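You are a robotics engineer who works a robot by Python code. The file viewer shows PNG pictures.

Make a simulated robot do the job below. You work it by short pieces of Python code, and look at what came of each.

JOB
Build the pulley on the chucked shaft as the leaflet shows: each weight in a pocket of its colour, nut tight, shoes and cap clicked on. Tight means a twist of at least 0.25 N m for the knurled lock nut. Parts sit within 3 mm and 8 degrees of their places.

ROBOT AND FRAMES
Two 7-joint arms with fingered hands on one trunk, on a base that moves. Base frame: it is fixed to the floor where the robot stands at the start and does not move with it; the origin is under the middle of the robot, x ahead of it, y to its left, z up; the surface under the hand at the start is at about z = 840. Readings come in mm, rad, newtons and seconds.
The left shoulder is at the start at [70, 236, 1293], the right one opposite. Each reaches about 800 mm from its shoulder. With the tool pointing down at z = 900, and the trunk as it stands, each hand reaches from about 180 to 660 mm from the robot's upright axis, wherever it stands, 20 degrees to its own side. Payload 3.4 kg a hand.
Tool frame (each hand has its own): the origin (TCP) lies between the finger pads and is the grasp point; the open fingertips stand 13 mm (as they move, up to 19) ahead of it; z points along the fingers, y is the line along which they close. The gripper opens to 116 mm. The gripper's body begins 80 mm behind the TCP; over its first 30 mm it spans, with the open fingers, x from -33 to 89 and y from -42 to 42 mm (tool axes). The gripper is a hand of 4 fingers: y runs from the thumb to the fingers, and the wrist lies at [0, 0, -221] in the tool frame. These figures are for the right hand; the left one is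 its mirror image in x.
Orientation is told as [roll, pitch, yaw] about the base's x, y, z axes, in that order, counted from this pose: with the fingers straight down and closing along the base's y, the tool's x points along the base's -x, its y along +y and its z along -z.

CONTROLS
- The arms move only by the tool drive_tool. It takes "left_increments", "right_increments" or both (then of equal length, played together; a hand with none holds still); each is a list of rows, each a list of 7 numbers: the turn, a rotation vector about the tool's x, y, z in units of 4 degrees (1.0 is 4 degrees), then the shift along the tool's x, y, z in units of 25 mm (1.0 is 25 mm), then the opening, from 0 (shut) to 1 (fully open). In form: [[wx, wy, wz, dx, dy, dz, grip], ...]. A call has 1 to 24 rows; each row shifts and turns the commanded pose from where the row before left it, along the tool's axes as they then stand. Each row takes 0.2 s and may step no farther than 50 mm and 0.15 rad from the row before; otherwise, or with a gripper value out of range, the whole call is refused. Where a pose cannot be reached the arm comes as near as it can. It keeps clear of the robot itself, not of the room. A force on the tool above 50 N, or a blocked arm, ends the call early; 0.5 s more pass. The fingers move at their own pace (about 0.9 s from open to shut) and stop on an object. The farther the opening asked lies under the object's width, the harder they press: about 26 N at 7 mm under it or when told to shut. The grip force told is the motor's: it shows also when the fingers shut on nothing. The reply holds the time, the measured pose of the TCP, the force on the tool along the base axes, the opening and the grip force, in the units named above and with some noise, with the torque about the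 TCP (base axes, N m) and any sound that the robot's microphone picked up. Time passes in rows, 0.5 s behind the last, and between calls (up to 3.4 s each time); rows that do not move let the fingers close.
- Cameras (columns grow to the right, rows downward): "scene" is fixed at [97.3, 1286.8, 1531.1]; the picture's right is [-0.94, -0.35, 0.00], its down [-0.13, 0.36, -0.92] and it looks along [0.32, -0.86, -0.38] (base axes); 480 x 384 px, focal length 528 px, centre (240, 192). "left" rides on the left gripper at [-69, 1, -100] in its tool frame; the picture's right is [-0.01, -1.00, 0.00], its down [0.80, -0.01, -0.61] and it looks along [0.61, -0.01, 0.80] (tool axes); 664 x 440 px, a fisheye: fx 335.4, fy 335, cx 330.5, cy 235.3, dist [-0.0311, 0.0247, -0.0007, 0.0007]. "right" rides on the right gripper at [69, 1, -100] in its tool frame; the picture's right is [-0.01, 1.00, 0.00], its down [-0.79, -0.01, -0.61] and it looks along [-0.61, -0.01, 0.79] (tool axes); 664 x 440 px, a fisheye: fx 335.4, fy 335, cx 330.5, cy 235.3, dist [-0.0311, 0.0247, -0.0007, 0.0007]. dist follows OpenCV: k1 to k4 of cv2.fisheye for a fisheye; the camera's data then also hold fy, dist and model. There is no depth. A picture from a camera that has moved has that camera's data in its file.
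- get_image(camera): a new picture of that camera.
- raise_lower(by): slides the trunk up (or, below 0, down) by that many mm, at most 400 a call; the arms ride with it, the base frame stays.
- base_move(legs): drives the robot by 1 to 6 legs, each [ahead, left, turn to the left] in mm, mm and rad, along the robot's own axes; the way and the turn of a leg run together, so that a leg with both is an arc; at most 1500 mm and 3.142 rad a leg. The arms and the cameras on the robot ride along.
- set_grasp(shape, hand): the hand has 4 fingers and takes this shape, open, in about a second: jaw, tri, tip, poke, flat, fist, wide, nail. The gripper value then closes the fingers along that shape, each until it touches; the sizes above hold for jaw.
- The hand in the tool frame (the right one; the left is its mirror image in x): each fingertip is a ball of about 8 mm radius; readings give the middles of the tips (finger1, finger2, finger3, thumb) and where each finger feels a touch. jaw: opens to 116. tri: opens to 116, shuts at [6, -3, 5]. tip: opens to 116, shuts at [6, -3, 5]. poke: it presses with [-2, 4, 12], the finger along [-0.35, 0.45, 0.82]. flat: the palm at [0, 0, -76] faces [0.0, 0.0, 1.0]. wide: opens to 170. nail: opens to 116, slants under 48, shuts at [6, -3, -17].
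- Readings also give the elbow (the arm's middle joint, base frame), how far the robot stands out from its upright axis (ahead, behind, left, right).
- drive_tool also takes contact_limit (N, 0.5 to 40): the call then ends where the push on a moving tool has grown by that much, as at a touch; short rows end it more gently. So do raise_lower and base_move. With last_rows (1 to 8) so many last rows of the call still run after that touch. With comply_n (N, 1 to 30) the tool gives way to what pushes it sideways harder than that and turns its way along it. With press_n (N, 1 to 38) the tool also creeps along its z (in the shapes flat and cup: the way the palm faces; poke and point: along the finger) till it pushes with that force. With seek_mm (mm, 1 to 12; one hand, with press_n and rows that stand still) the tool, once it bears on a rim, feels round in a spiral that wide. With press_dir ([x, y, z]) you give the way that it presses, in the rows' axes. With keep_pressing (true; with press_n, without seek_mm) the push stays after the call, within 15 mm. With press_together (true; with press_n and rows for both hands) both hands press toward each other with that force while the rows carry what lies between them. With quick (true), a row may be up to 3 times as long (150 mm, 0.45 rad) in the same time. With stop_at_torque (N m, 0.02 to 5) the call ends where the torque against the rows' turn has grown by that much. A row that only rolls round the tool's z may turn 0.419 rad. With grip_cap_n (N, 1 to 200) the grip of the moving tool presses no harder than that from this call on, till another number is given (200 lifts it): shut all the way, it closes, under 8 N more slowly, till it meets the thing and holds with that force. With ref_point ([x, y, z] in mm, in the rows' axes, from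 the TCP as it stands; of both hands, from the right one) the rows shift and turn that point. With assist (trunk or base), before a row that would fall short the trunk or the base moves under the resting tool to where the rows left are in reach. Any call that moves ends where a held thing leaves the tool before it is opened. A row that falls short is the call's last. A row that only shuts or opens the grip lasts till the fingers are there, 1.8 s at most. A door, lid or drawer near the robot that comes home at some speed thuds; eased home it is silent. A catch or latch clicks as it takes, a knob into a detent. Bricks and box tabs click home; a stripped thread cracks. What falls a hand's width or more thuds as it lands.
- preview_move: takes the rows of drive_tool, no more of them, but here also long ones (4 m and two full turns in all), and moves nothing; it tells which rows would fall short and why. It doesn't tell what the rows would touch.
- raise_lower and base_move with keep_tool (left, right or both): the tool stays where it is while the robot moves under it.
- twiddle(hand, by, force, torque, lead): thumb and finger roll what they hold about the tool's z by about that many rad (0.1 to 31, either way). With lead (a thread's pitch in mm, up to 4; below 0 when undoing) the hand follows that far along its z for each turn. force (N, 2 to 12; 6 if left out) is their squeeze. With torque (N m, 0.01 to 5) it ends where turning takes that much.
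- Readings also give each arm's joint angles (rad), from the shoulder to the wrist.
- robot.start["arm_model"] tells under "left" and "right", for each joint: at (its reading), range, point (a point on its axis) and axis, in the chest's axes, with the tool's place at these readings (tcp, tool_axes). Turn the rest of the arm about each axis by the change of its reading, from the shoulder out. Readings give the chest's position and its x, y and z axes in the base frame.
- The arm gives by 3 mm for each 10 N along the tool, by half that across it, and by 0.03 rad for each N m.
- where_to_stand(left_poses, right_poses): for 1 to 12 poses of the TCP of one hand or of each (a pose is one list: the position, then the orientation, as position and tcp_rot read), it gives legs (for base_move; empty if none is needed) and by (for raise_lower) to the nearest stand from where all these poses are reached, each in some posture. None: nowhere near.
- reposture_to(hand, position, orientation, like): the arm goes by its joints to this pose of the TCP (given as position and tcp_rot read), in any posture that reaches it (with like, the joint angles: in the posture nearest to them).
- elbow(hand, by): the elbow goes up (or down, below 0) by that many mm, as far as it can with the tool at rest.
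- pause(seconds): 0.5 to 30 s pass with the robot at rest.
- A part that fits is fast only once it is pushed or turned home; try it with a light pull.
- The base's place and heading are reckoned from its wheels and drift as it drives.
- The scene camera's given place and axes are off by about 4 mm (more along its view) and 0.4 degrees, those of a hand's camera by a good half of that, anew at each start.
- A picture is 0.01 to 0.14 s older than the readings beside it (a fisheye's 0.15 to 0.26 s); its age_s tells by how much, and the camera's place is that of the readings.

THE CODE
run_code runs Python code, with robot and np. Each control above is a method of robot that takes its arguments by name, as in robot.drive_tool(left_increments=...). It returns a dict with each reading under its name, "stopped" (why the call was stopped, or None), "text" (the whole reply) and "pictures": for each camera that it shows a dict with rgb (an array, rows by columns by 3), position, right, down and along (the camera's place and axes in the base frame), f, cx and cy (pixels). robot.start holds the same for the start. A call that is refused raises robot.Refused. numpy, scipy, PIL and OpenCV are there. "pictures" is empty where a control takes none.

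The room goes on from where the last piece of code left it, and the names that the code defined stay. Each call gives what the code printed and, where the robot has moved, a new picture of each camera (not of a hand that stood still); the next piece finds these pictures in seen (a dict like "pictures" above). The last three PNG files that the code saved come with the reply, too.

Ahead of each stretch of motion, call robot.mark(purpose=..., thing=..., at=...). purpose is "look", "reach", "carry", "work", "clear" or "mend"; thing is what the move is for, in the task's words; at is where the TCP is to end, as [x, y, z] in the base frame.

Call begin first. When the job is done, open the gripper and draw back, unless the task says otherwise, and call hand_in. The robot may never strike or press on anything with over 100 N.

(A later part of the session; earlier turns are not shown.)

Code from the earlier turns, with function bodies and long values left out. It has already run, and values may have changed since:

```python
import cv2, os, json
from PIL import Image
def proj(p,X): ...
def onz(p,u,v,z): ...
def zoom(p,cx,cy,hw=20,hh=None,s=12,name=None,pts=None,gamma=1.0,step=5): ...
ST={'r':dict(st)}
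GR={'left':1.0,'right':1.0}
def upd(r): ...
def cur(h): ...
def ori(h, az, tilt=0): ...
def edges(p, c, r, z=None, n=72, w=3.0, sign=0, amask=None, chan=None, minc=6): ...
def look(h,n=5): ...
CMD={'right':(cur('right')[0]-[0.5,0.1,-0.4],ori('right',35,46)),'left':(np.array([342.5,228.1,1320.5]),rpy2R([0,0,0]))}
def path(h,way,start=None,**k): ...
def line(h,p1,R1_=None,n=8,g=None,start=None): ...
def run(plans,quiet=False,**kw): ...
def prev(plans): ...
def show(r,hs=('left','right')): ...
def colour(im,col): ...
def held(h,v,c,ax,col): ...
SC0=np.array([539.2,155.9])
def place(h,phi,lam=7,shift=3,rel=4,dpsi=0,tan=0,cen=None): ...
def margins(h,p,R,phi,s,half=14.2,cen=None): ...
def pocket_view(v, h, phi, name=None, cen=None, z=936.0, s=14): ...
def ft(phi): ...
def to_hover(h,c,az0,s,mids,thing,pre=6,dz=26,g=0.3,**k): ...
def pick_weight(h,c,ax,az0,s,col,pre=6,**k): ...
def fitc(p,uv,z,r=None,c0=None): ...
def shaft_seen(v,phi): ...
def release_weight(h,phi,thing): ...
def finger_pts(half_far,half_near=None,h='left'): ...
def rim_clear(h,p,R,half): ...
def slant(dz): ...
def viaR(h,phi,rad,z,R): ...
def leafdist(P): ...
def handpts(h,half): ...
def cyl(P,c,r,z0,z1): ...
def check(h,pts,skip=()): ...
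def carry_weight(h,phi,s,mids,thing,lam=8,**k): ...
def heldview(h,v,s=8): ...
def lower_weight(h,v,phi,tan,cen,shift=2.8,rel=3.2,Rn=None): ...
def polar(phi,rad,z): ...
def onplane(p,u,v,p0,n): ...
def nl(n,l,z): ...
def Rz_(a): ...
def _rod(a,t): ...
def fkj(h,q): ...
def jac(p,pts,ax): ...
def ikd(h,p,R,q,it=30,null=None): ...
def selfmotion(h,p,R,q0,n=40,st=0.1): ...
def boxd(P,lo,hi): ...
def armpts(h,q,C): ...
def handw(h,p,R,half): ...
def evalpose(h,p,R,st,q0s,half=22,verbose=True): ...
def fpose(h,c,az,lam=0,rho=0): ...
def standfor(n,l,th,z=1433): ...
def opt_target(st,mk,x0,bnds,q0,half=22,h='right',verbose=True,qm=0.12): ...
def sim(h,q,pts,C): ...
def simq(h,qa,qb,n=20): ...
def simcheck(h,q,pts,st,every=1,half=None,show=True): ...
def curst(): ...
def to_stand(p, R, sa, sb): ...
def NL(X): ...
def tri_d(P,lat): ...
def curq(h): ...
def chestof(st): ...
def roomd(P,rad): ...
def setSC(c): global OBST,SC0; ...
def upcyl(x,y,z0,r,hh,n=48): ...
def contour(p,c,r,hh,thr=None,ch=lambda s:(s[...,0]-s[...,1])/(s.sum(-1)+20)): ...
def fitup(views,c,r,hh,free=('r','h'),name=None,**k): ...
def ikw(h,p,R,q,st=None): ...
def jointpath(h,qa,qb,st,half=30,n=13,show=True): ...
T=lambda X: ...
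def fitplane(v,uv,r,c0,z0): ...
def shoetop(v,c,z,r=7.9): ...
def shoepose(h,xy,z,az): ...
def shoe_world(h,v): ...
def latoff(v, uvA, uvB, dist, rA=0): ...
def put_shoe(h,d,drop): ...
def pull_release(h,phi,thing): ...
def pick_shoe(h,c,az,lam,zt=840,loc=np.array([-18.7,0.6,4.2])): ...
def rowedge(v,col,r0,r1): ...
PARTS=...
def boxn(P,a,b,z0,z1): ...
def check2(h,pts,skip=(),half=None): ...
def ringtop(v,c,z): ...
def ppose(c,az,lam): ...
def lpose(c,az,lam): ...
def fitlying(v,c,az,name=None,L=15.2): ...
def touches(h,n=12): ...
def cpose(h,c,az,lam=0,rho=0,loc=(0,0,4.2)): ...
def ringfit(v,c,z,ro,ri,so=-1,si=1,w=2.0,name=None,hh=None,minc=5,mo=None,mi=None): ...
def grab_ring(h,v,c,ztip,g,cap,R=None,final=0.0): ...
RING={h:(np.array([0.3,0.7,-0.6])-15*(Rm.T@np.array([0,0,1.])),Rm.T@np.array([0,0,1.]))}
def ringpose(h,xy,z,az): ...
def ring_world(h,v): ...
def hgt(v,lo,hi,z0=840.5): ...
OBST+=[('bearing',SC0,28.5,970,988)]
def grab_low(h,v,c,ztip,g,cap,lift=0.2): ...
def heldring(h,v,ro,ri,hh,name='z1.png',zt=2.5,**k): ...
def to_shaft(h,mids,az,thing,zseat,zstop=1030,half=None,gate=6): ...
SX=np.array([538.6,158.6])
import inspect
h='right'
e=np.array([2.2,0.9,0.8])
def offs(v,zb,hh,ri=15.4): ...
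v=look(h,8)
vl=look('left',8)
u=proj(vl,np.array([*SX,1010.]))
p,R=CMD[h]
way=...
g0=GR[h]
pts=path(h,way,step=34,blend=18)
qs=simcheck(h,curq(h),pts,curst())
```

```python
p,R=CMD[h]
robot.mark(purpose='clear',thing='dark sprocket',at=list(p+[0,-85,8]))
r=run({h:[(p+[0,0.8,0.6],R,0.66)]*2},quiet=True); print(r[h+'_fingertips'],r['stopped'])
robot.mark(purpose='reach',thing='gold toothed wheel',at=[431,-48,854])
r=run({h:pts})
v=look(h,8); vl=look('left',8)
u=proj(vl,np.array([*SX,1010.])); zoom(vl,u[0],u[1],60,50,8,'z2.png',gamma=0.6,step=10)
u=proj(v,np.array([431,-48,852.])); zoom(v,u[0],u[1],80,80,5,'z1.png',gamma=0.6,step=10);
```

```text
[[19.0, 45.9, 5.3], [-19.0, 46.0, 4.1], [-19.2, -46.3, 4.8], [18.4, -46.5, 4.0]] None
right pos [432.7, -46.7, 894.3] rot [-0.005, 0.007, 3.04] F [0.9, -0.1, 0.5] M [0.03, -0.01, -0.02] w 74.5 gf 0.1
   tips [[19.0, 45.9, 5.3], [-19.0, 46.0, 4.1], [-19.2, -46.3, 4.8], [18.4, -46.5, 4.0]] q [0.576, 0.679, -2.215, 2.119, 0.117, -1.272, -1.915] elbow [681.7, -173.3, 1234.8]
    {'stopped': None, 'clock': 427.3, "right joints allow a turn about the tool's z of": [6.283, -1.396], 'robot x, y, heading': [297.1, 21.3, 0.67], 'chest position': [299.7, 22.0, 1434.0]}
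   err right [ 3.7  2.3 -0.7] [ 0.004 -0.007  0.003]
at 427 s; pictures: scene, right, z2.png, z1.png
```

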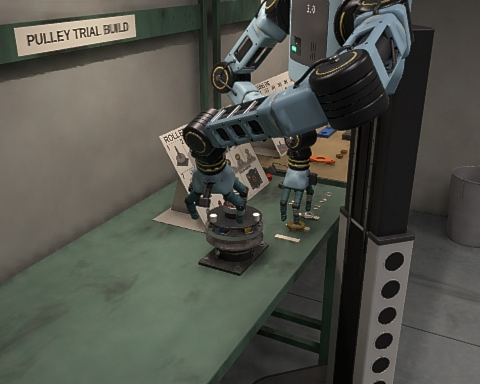

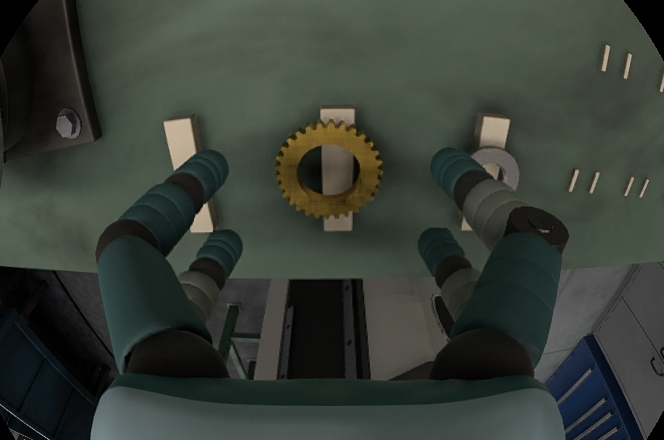

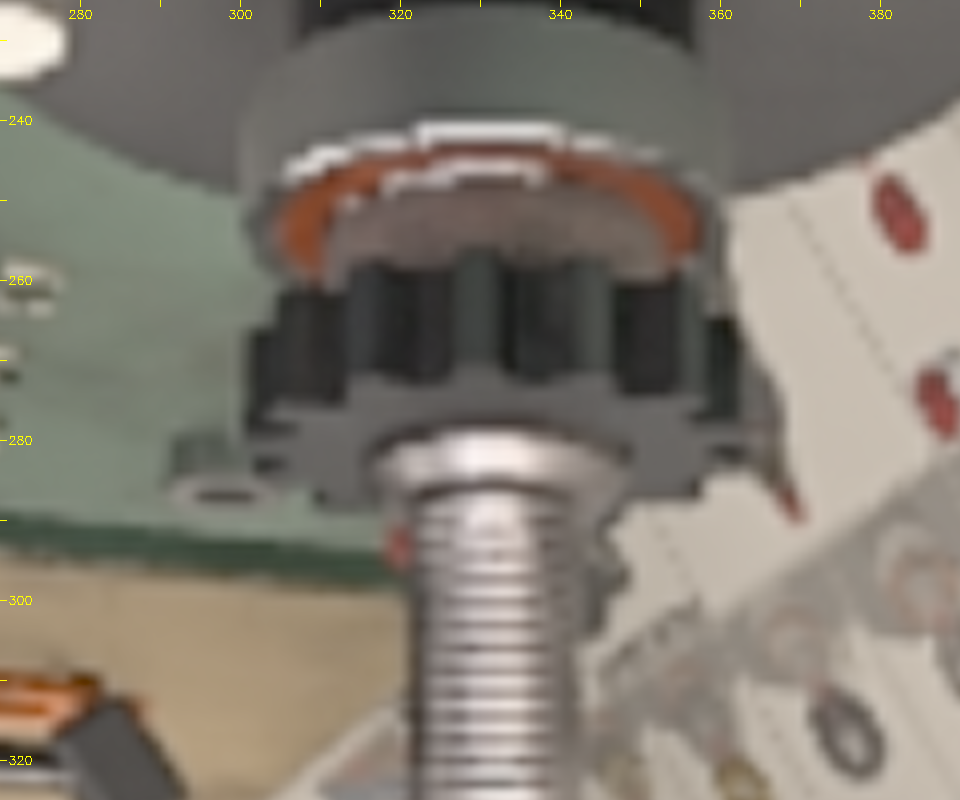

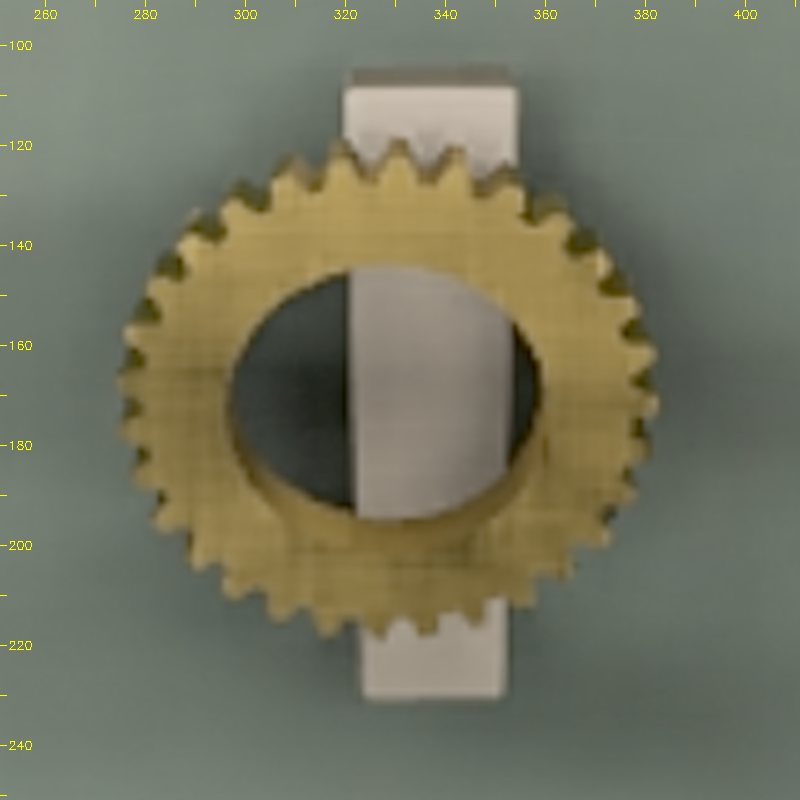

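```python
tips=[(330.5,121),(342,122.5),(353,127),(363,133.5),(371.5,142),(378,151.5),(382,161.5),(383,172),(381.5,181.5),(378.5,191),(373,199.5),(365.5,207),(357,212.5),(347,216.5),(337,218.5),(326.5,219),(316,218),(306,215),(297,210.5),(289,204),(282,196),(277.5,187),(275,177),(274.5,167),(276,157),(280.5,147.5),(287,138.5),(296,131),(306.5,125.5),(318.5,122)]
for z in (850,852,854): print(z,fitc(v,np.array(tips),z))
c0=onz(v,328.5,171,852.5)
for z in (845,847,849):
    print(z,[onz(v,*q,z).round(1)[:2] for q in [(320,108.3),(354.3,108.3),(351.7,230.7),(323.5,230.7)]])
for z in (850,852,854):
    c0=onz(v,328.5,171,z)
    uv=edges(v,c0,15.4,w=1.5,chan=(1,0,-1),sign=1,minc=3,amask=lambda a:(a<95 or a>255)); print(z,fitc(v,uv,z,None,c0[:2]))
print(v['position'])
```

```text
850 (array([429.12, -46.2 ,  26.9 ]), np.float64(0.13), 30)
852 (array([430.11, -46.32,  26.54]), np.float64(0.13), 30)
854 (array([431.1 , -46.45,  26.17]), np.float64(0.12), 30)
845 [array([461.4, -45.8]), array([459.8, -61.6]), array([389.8, -54.9]), array([391.5, -39.1])]
847 [array([461.9, -45.9]), array([460.4, -61.5]), array([391.3, -54.9]), array([393. , -39.3])]
849 [array([462.5, -46.1]), array([460.9, -61.4]), array([392.8, -54.9]), array([394.4, -39.6])]
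850 (array([429.54, -46.11,  15.43]), np.float64(0.08), 36)
852 (array([430.54, -46.23,  15.21]), np.float64(0.07), 32)
854 (array([431.5 , -46.34,  15.02]), np.float64(0.1), 23)
[502.04937303 -55.29859407 997.30521168]
at 427 s; pictures: none, as the robot has not moved
```

```python
robot.mark(purpose='reach',thing='gold toothed wheel',at=[430,-46.3,853.5])
v=grab_low(h,v,(429.9,-46.3),850.2,0.54,7,lift=0.5)
heldring(h,v,23.5,15.3,6,zt=1.5)
```

```text
down [ -2.8   0.8 -39.7]
stopped in row 8 (right hand): the force on the tool changed by as much as was asked; the commanded pose now lies on the row's line, as far along as the tool got [None, [-22.2, 42.8, 13.0], None, None] [430.3 -46.3 853.9] [-0.4, 0.9, -0.2]
right pos [430.0, -46.2, 854.1] rot [-0.006, 0.006, 3.041] F [0.3, -0.6, -0.8] M [-0.01, 0.02, -0.03] w 36.1 gf 6.4
   tips [[18.7, 26.0, 4.3], [-19.1, 26.5, 4.0], [-19.5, -22.9, 4.2], [18.9, -25.1, 4.1]] q [0.525, 0.613, -2.204, 1.946, 0.112, -1.175, -1.904] elbow [665.9, -166.1, 1217.9]
    {'stopped': None, 'clock': 432.5, 'right_touch': [[14.8, 21.8, 4.7], [-14.3, 22.0, 4.1], [-14.8, -18.9, 4.2], [15.8, -20.6, 3.9]], "right joints allow a turn about the tool's z of": [6.283, -1.396], 'robot x, y, heading': [297.1, 21.3, 0.67], 'chest position': [299.7, 22.1, 1434.0]}
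   err right [ 3.8  2.  -0.3] [ 0.005 -0.007  0.004]
outer (array([430.18, -46.47,  24.29]), np.float64(0.5), 56) bore (array([430.44, -47.14,  15.59]), np.float64(0.26), 49)
   in tool [ 0.53  0.89 -0.  ]
outer (array([429.98, -47.37,  23.77]), np.float64(0.48), 54) bore (array([429.94, -47.66,  15.51]), np.float64(0.13), 64)
   in tool [0.08 1.47 1.49]
outer (array([429.74, -46.31,  24.02]), np.float64(0.63), 54) bore (array([429.54, -47.36,  15.26]), np.float64(0.21), 61)
   in tool [-0.36  1.22  2.99]
at 433 s; pictures: scene, right, z1.png
```

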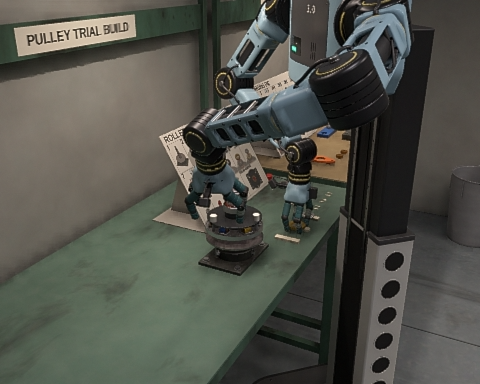

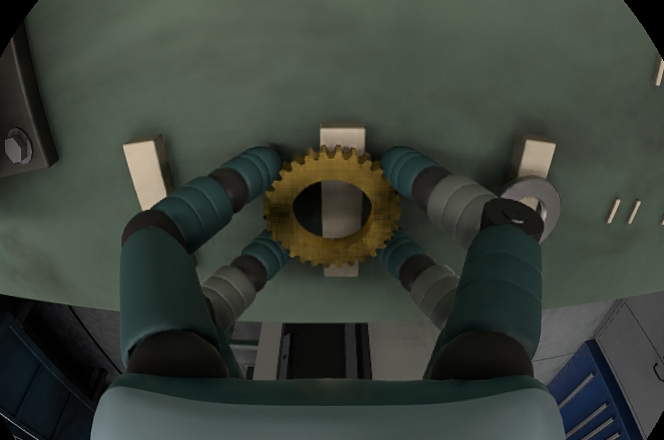

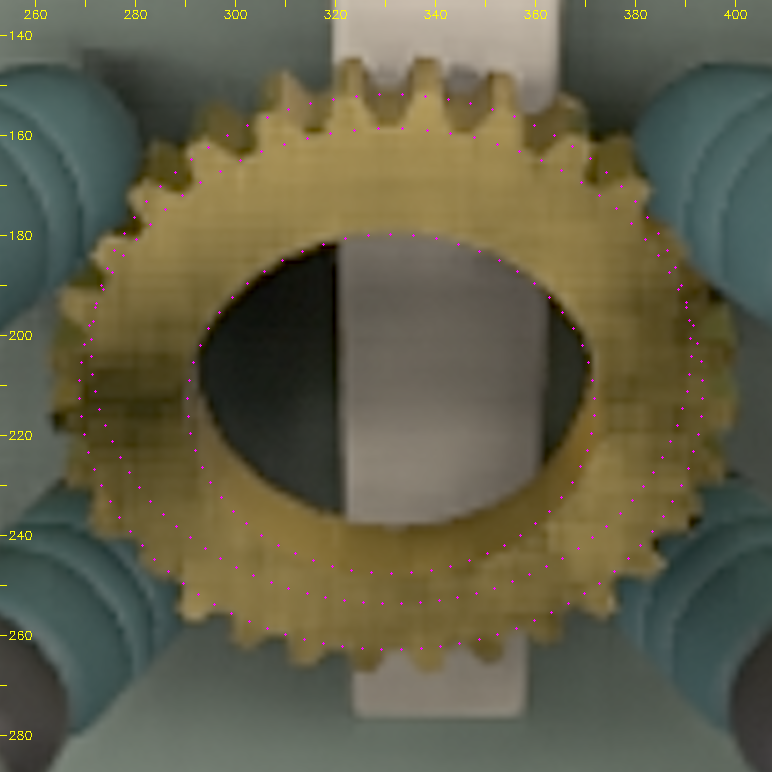

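```python
p,Rm=v['tcp']
tips=[(323,151.5),(338,151.5),(353,154),(367.5,160),(380.5,169),(338.5,267.3),(326,267.5),(314,266),(302,262.5),(290,257),(351.5,265.3),(363.5,262),(375,256),(385,247),(309,154),(294,160),(281,170),(272,181),(265.3,193),(263,206),(263.3,218),(400.3,214),(398.5,226)]
for z in (851,852,853):
    f=fitc(v,np.array(tips),z); print(z,f,(Rm.T@(np.array([*f[0][:2],z])-p)).round(2))
RING[h]=(np.array([0.0,1.2,8.2]),Rm.T@np.array([0,0,1.]))
PARTS.pop('gold',None)
p,R=CMD[h]
mids=[(p+[0,0,32],R,0.0),(np.array([490,-10,935.]),R,0.0),(np.array([535,35,990.]),R,0.0),(np.array([560,85,1050.]),R,0.0),(np.array([556,120,1082.]),R,0.0)]
top=ringpose(h,SX-e[:2],1074,174)
pts=path(h,list(mids)+[top],step=35,blend=20); check2(h,pts,half=26); qs=simcheck(h,curq(h),pts,curst(),half=26)
for (p_,R_,_),q in zip(pts,qs):
    b=p_+R_@RING[h][0]; print(b.round(),round(np.hypot(*(b[:2]-SC0))),q.round(2))
```

```text
851 (array([428.8 , -47.48,  26.66]), np.float64(0.13), 23) [-1.08  1.41  3.09]
852 (array([429.46, -47.55,  26.41]), np.float64(0.13), 23) [-0.41  1.41  2.09]
853 (array([430.13, -47.62,  26.16]), np.float64(0.13), 23) [0.27 1.41 1.09]
near 13 {'shaft': (9.2, 9), 'table': (19.5, 0)}
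13 {'Hshaft': (9, 9), 'lim': (13, 7), 'err': (0, 12)} q end [ 1.16  0.49 -1.71  2.22  1.08 -1.53 -2.18] el [ 747.  -59. 1330.]
[426. -49. 864.] 237 [ 0.54  0.64 -2.21  2.02  0.12 -1.22 -1.91]
[440. -41. 888.] 223 [ 0.6   0.69 -2.2   2.12  0.16 -1.26 -1.94]
[463. -27. 906.] 201 [ 0.68  0.74 -2.17  2.19  0.24 -1.26 -1.99]
[486. -13. 925.] 180 [ 0.76  0.78 -2.14  2.25  0.33 -1.27 -2.05]
[505.   4. 945.] 159 [ 0.84  0.81 -2.1   2.3   0.43 -1.28 -2.1 ]
[522.  21. 967.] 139 [ 0.91  0.83 -2.05  2.34  0.54 -1.31 -2.15]
[537.  40. 989.] 119 [ 0.98  0.83 -1.99  2.37  0.65 -1.34 -2.19]
[ 548.   60. 1013.] 100 [ 1.04  0.81 -1.93  2.38  0.77 -1.38 -2.22]
[ 557.   80. 1036.] 81 [ 1.1   0.79 -1.86  2.38  0.89 -1.42 -2.24]
[ 558.  103. 1059.] 60 [ 1.14  0.72 -1.79  2.36  0.99 -1.46 -2.23]
[ 551.  129. 1073.] 33 [ 1.17  0.62 -1.74  2.31  1.06 -1.51 -2.21]
[ 541.  149. 1074.] 10 [ 1.16  0.53 -1.72  2.25  1.07 -1.52 -2.19]
[ 536.  158. 1074.] 3 [ 1.16  0.49 -1.71  2.22  1.08 -1.53 -2.18]
at 433 s; pictures: none, as the robot has not moved
```

```python
RING[h]=(np.array([-0.4,1.4,8.1]),RING[h][1])
mids=[(p+[0,0,32],R,0.0),(np.array([490,-10,935.]),R,0.0),(np.array([537,35,992.]),R,0.0),(np.array([562,80,1056.]),R,0.0),(np.array([558,112,1086.]),R,0.0)]
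v,vl=to_shaft(h,mids,174,'gold toothed wheel',1014,zstop=1030,half=26)
offs(v,1030,6,15.3)
```

```text
near 13 {'shaft': (13.8, 10), 'table': (19.8, 0)}
13 {'Hshaft': (14, 10), 'lim': (11, 8), 'err': (0, 12)} q end [ 1.17  0.49 -1.72  2.22  1.08 -1.52 -2.18] el [ 748.  -59. 1331.]
every row is in reach
right fingertips at the last pose, as now bent (base frame): [[555.0, 133.0, 1079.0], [517.0, 137.0, 1079.0], [523.0, 186.0, 1079.0], [561.0, 184.0, 1079.0]]
stopped in row 7 (right hand): the held thing left the tool; the commanded pose is now the measured one [[18.7, 13.8, 4.3], [-19.2, 14.6, 4.8], [-19.0, -11.8, 4.0], [19.4, -17.0, 5.8]] None
(array([502.0154741 ,  -0.84088198, 941.69461474]), array([-0.00058096,  0.00408188,  0.9999915 ]))
Traceback (most recent call last):
  File "code219", line 4, in <module>
    offs(v,1030,6,15.3)
    ~~~~^^^^^^^^^^^^^^^
  File "code212", line 4, in offs
    uv=edges(v,(*c,1058),8.35,w=1.8,minc=4); f=fitc(v,uv,1058,None,c); c=f[0][:2]
                                               ~~~~^^^^^^^^^^^^^^^^^^
  File "code72", line 7, in fitc
    s=least_squares(f,[*c0[:2],r or np.hypot(*(X-c0[:2]).T).mean()],loss='cauchy',f_scale=0.3)
                                               ~^~~~~~~
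ValueError: operands could not be broadcast together with shapes (0,) (2,)
at 435 s; pictures: scene, right, z1.png, z2.png
```

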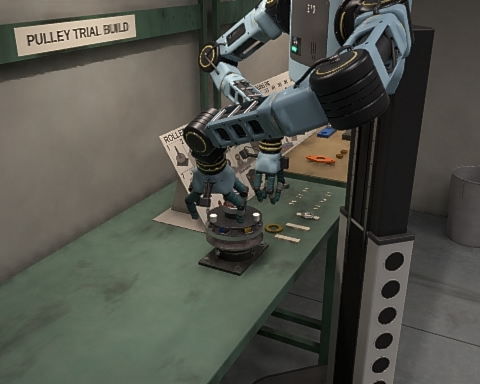

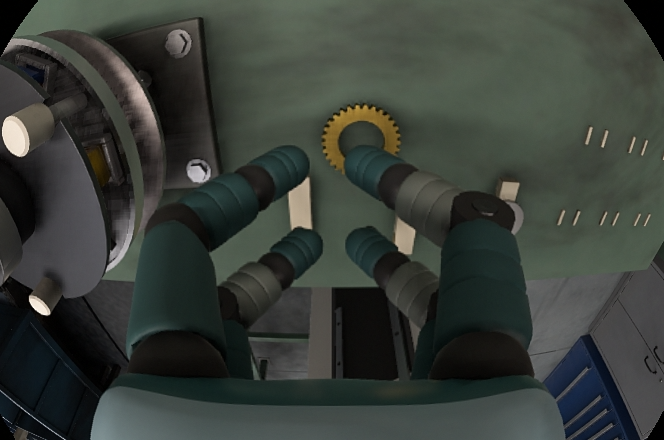

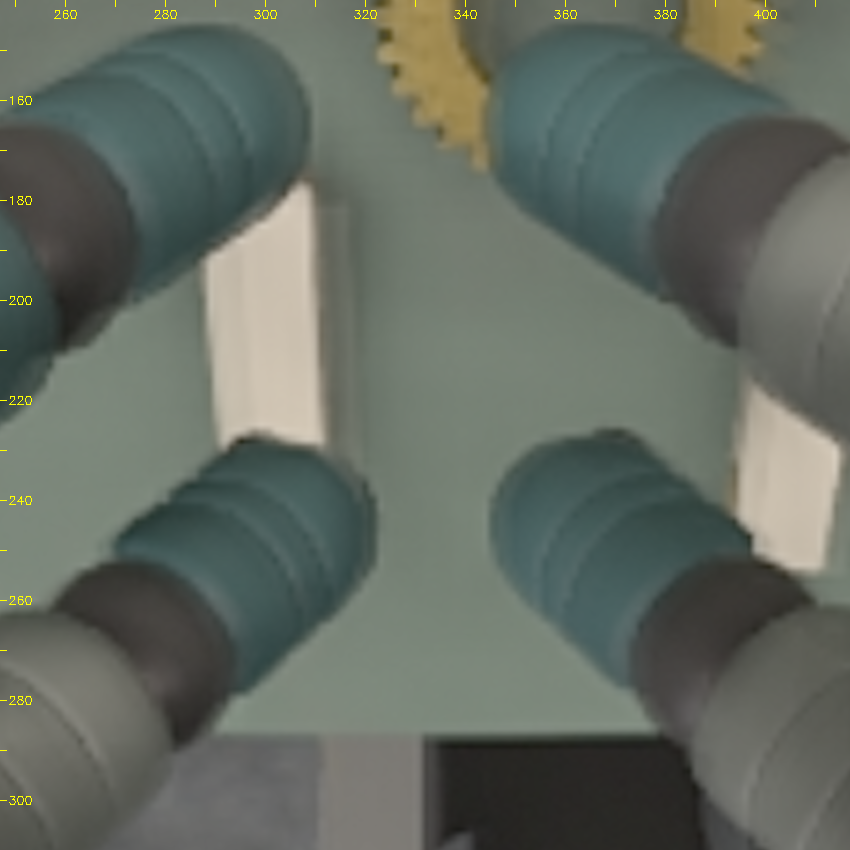

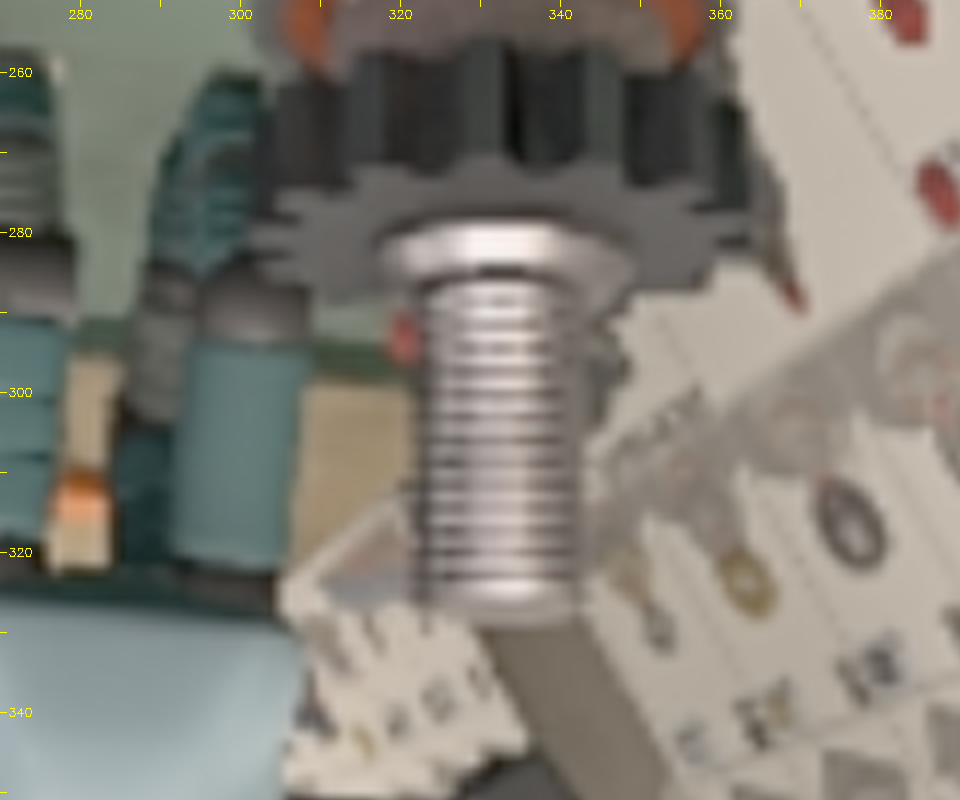

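```python
v=look(h,8); print(cur(h)[0], ST['r'].get('heard'))
zoom(v,362,140,55,50,8,'z1.png',gamma=0.7,step=10)
s=look('scene',8); zoom(s,275,225,60,40,8,'z2.png',gamma=0.8,step=10)
print(onz(v,361,139,845))
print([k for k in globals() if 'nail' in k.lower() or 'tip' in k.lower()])
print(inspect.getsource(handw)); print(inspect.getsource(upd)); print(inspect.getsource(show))
```

```text
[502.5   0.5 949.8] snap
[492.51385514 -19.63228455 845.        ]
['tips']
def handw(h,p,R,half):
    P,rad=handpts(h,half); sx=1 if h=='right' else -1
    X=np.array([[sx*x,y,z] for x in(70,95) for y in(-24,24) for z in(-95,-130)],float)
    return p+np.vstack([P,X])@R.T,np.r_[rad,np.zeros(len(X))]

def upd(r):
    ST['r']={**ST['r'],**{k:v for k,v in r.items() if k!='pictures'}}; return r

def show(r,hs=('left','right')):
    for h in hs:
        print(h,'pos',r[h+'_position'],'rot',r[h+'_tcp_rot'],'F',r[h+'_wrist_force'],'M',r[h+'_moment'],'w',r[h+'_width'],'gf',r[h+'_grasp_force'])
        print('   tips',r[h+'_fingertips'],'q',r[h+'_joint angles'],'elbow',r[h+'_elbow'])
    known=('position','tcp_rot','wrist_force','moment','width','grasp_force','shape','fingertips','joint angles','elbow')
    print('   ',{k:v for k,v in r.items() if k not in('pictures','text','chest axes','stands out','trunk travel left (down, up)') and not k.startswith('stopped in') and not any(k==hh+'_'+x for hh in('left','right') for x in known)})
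at 435 s; pictures: z1.png, z2.png
```

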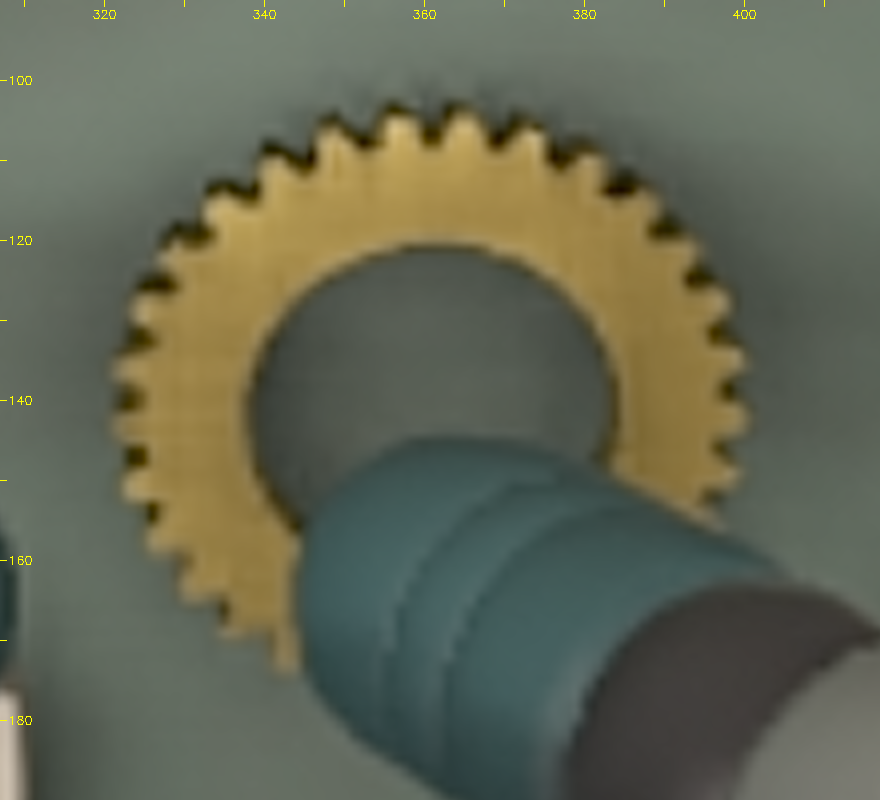

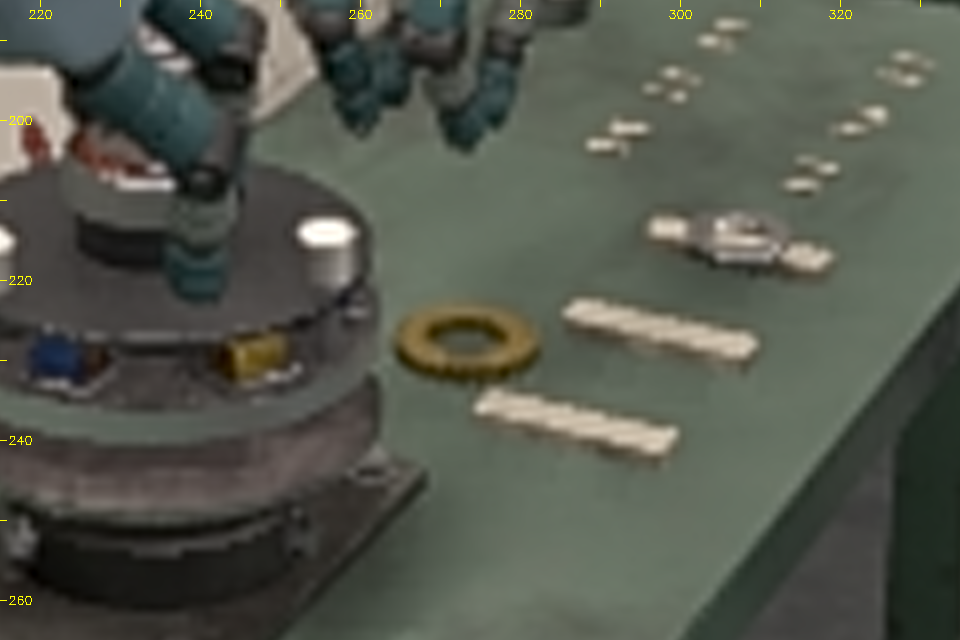

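```python
robot.mark(purpose='mend',thing='gold toothed wheel',at=[482,-20,850])
pts=path(h,[(np.array([480,-21,900.]),ori(h,174),1.0)],step=25)
check2(h,pts)
r=run({h:pts},quiet=True,grip_cap_n=5); print(r['stopped'])
r=upd(robot.set_grasp(shape='nail',hand='right')); GR[h]=1.0; show(r,('right',)); print(r['text'])
v=look(h,6); Image.fromarray(v['rgb']).save('z1.png')
s=look('scene',6); zoom(s,275,205,60,50,8,'z2.png',gamma=0.8,step=10);
```

```text
near 4 {}
None
right pos [478.3, -21.3, 895.8] rot [-0.009, -0.003, 3.038] F [0.9, 0.5, 0.6] M [0.05, -0.03, 0.01] w 115.3 gf 0.0
   tips [[18.4, 65.7, 4.4], [-19.2, 66.1, 5.3], [-18.3, -65.7, 5.4], [18.7, -66.1, 4.8]] q [0.696, 0.749, -2.169, 2.133, 0.251, -1.183, -2.025] elbow [703.1, -174.0, 1257.6]
    {'stopped': None, 'clock': 437.0, 'robot x, y, heading': [297.1, 21.3, 0.67], 'chest position': [299.9, 22.1, 1434.0]}
clock: 437.0
left_position: [504.2, 337.3, 1054.5]
left_tcp_rot: [-0.002, 0.438, 1.757]
left_wrist_force: [-0.1, -0.2, 0.4]
left_moment: [-0.01, 0.03, 0.02]
left_width: 81.4
left_grasp_force: 0.1
left_shape: jaw
left_fingertips: [[-18.9, 48.9, 5.1], [18.6, 49.1, 5.2], [19.1, -48.0, 4.0], [-18.6, -47.8, 4.9]]
left_joint angles: [1.253, 0.941, -1.78, 1.941, -1.508, 0.997, 0.407]
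left_elbow: [215.7, 515.5, 1370.3]
right_position: [478.3, -21.3, 895.8]
right_tcp_rot: [-0.009, -0.003, 3.038]
right_wrist_force: [0.9, 0.5, 0.6]
right_moment: [0.05, -0.03, 0.01]
right_width: 115.3
right_grasp_force: 0.0
right_shape: nail
right_fingertips: [[18.4, 65.7, 4.4], [-19.2, 66.1, 5.3], [-18.3, -65.7, 5.4], [18.7, -66.1, 4.8]]
right_joint angles: [0.696, 0.749, -2.169, 2.133, 0.251, -1.183, -2.025]
right_elbow: [703.1, -174.0, 1257.6]
trunk travel left (down, up): [-940.0, 0.0]
robot x, y, heading: [297.1, 21.3, 0.67]
stands out: [456.0, 263.0, 509.0, 478.0]
chest position: [299.9, 22.1, 1434.0]
chest axes: [[0.7836, 0.6212, -0.0018], [-0.6212, 0.7836, -0.0002], [0.0013, 0.0012, 1.0]]
at 437 s; pictures: scene, right, z1.png, z2.png
```

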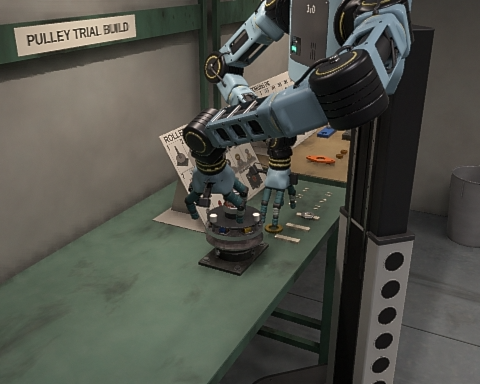

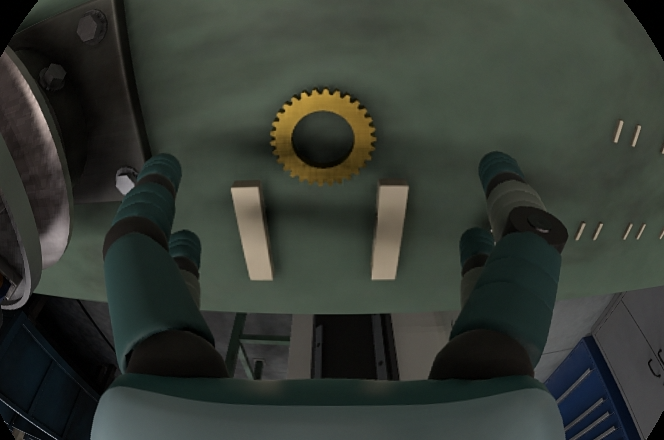

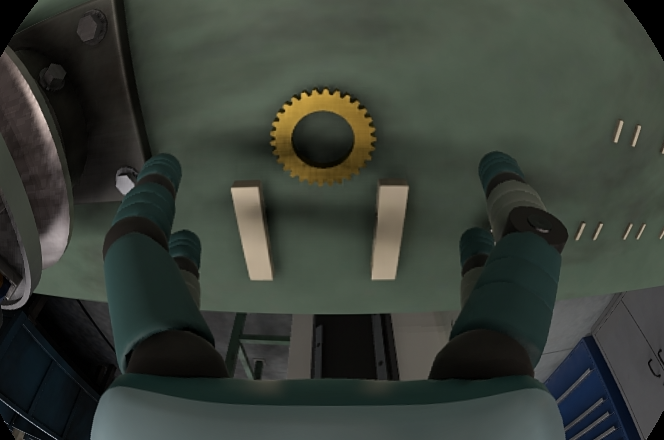

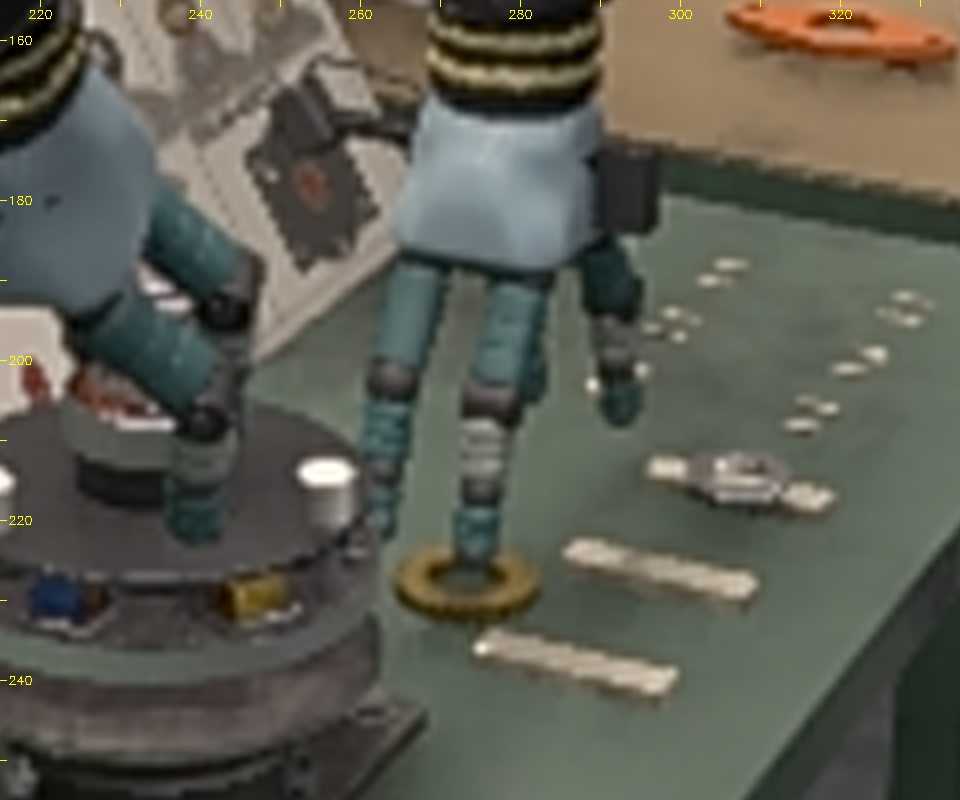

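```python
for z in (844,845.5,847):
    c0=onz(v,324,139,z); uv=edges(v,c0,15.3,w=1.5,chan=(1,0,-1),sign=1,minc=3,amask=lambda a:(a<85 or a>265)); print(z,fitc(v,uv,z,None,c0[:2]))
print(CMD[h][0])
p,R=CMD[h]
r=run({h:line(h,p+[0,0,-10],n=4,g=0.52)+[(p+[0,0,-10],R,0.52)]})
v=look(h,6); zoom(v,330,190,170,130,3,'z1.png',gamma=0.7,step=10)
s=look('scene',6); zoom(s,275,205,40,40,10,'z2.png',gamma=0.8,step=10);
```

```text
844 (array([489.55, -19.29,  15.35]), np.float64(0.05), 36)
845.5 (array([490.13, -19.4 ,  15.2 ]), np.float64(0.03), 36)
847 (array([490.71, -19.5 ,  15.05]), np.float64(0.03), 36)
[480. -21. 900.]
right pos [478.3, -21.4, 886.7] rot [-0.009, -0.003, 3.038] F [-1.2, 0.6, 0.2] M [0.0, 0.0, -0.02] w 60.4 gf 0.1
   tips [[18.9, 38.1, -6.5], [-18.5, 38.1, -4.7], [-19.5, -38.2, -4.8], [18.8, -38.3, -5.6]] q [0.684, 0.731, -2.168, 2.091, 0.25, -1.159, -2.023] elbow [702.2, -170.4, 1253.2]
    {'stopped': None, 'clock': 438.6, "right joints allow a turn about the tool's z of": [6.283, -1.396], 'robot x, y, heading': [297.1, 21.3, 0.67], 'chest position': [299.9, 22.1, 1434.0]}
   err right [-1.7 -0.4 -3.3] [0.009 0.002 0.001]
at 439 s; pictures: scene, right, z1.png, z2.png
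```

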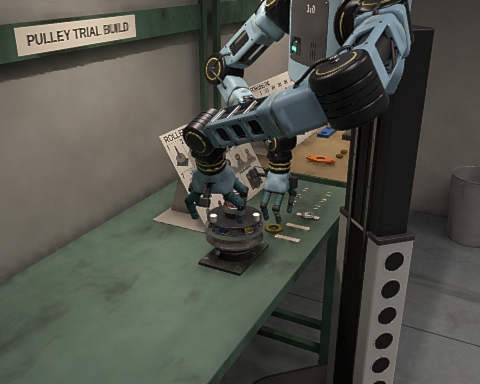

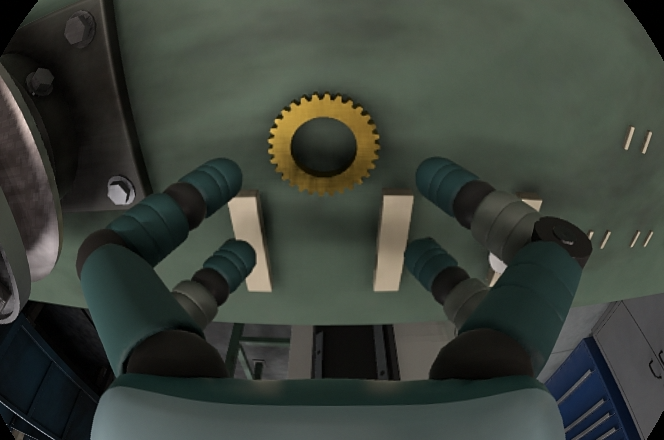

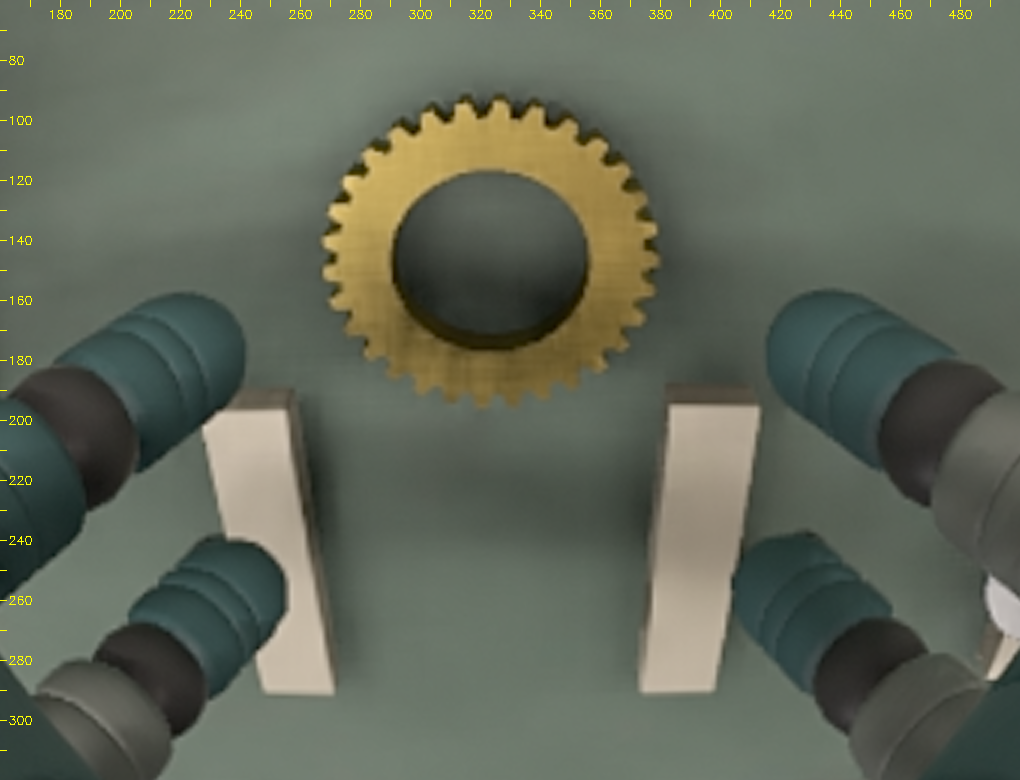

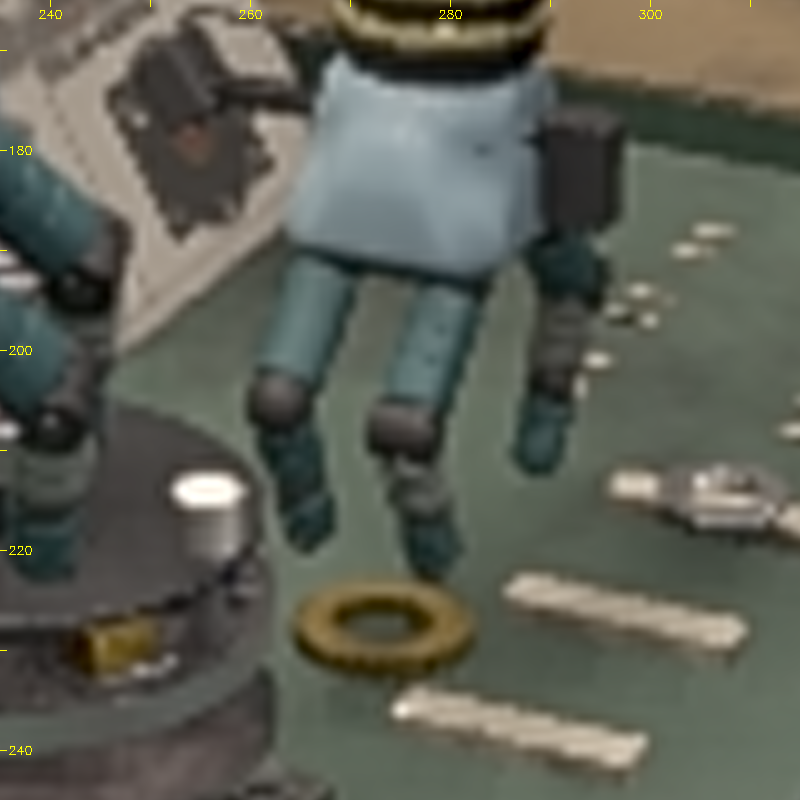

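```python
v=look(h,16)
p,Rm=v['tcp']
def toolview(v,x0,y0,y1,z0,z1,s,name,tips=None,gamma=0.6):
    p,Rm=v['tcp']
    yy,zz=np.meshgrid(np.arange(y0,y1,1/s),np.arange(z0,z1,1/s))
    W=p+np.stack([np.full(yy.shape,x0),yy,zz],-1).reshape(-1,3)@Rm.T
    uv=proj(v,W).reshape(*yy.shape,2).astype(np.float32)
    im=cv2.remap(v.get('f32',v['rgb']).astype(np.float32),uv[...,0],uv[...,1],cv2.INTER_CUBIC)
    im=(255*(np.clip(im,0,255)/255)**gamma).astype(np.uint8)
    for y in range(int(y0)//5*5+5,int(y1),5): cv2.line(im,(int((y-y0)*s),0),(int((y-y0)*s),8),(255,255,0),1); cv2.putText(im,str(y),(int((y-y0)*s)-8,20),0,0.4,(255,255,0),1)
    for z in range(int(z0)//5*5+5,int(z1),5): cv2.line(im,(0,int((z-z0)*s)),(8,int((z-z0)*s)),(255,255,0),1); cv2.putText(im,str(z),(10,int((z-z0)*s)+4),0,0.4,(255,255,0),1)
    if tips is not None:
        for t in tips: cv2.circle(im,(int((t[1]-y0)*s),int((t[2]-z0)*s)),3,(255,0,255),-1)
    Image.fromarray(im).save(name)
toolview(v,-19,-70,70,-50,20,8,'z1.png',ST['r'][h+'_fingertips'][1:3])
zoom(v,430,255,35,30,14,'z2.png',gamma=0.6); zoom(v,230,255,35,30,14,'z3.png',gamma=0.6);
```

```text
at 439 s; pictures: z1.png, z2.png, z3.png
```

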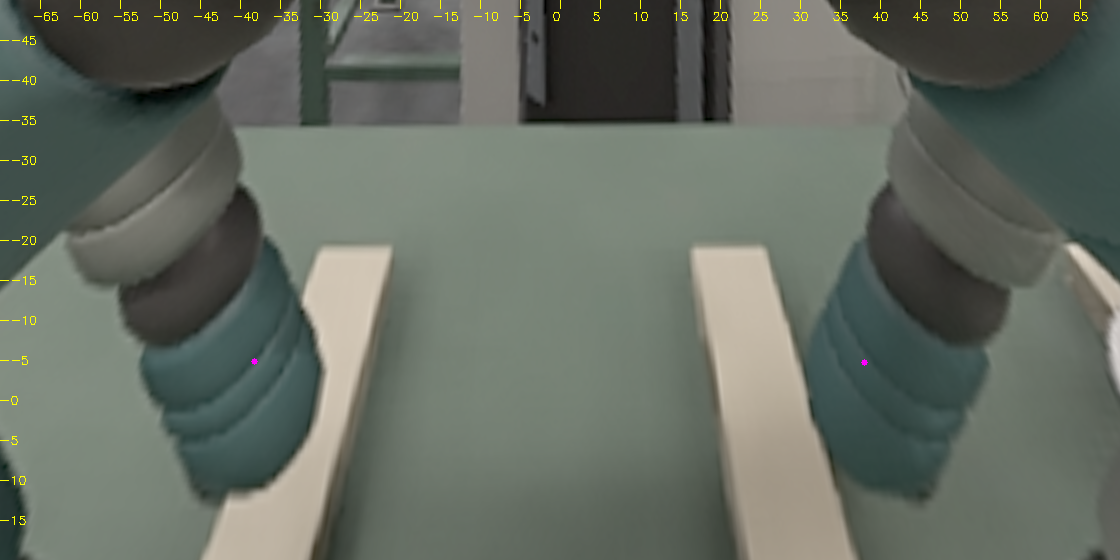

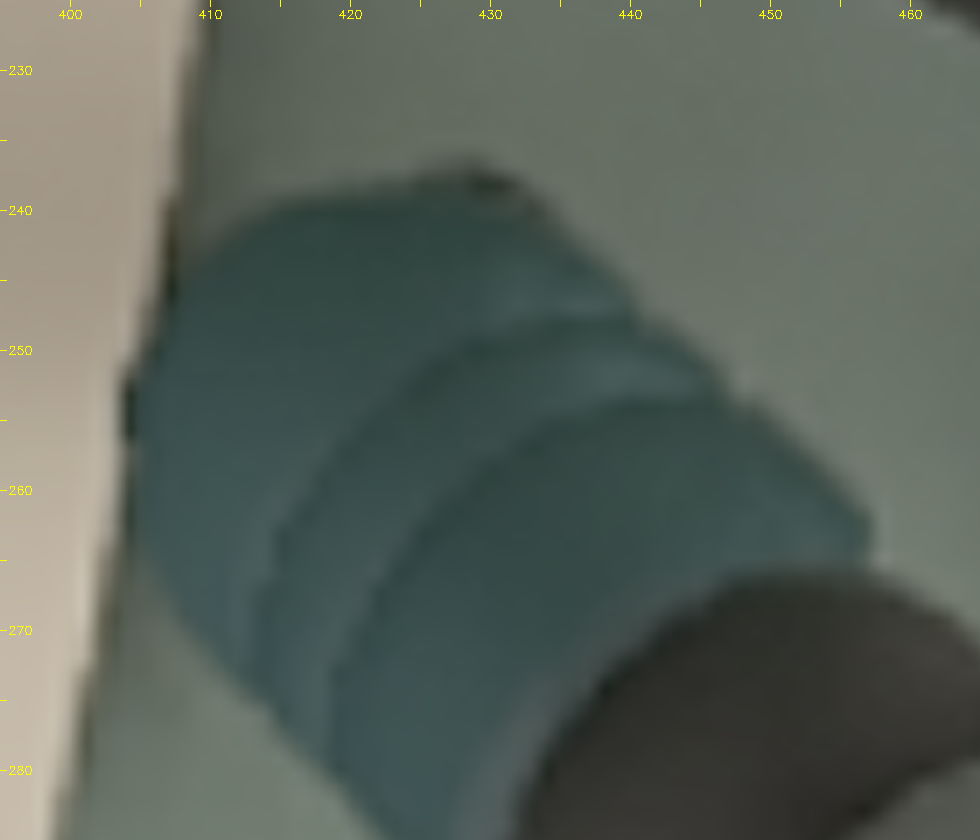

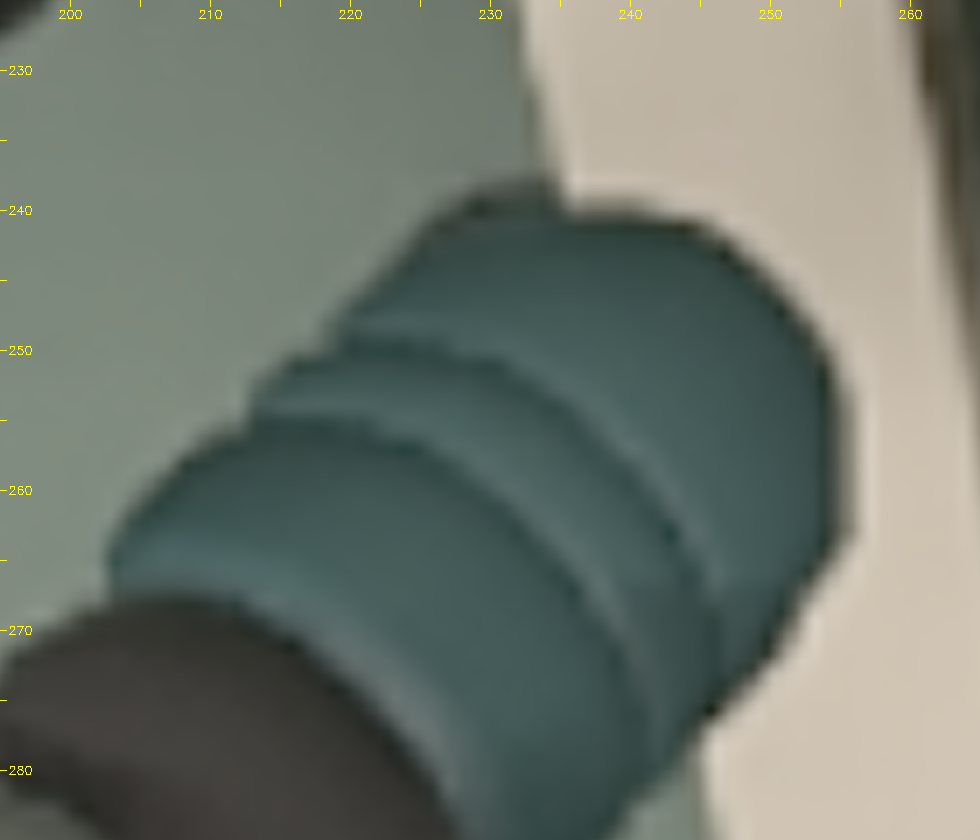

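```python
p,R=CMD[h]; pm,Rm=cur(h)
d=np.array([489.8,-19.3,866.])-pm
pts=line(h,p+d,n=4,g=0.405); pts+=[pts[-1]]
r=run({h:pts})
v=look(h,16); toolview(v,-19,-70,70,-50,20,8,'z1.png',ST['r'][h+'_fingertips'][1:3])
zoom(v,330,215,130,100,4,'z2.png',gamma=0.6,step=10);
```

```text
right pos [490.9, -19.2, 866.0] rot [-0.009, -0.003, 3.038] F [-0.1, 0.0, 0.8] M [0.01, 0.0, 0.01] w 47.8 gf 0.1
   tips [[19.1, 27.3, -13.6], [-19.4, 27.2, -12.6], [-19.5, -26.7, -14.2], [19.5, -27.6, -13.1]] q [0.682, 0.717, -2.162, 2.004, 0.265, -1.087, -2.046] elbow [702.8, -168.2, 1251.1]
    {'stopped': None, 'clock': 440.2, "right joints allow a turn about the tool's z of": [6.283, -1.222], 'robot x, y, heading': [297.1, 21.3, 0.67], 'chest position': [299.9, 22.1, 1434.0]}
   err right [-0.6 -0.3 -3.3] [0.009 0.002 0.001]
at 440 s; pictures: scene, right, z1.png, z2.png
```

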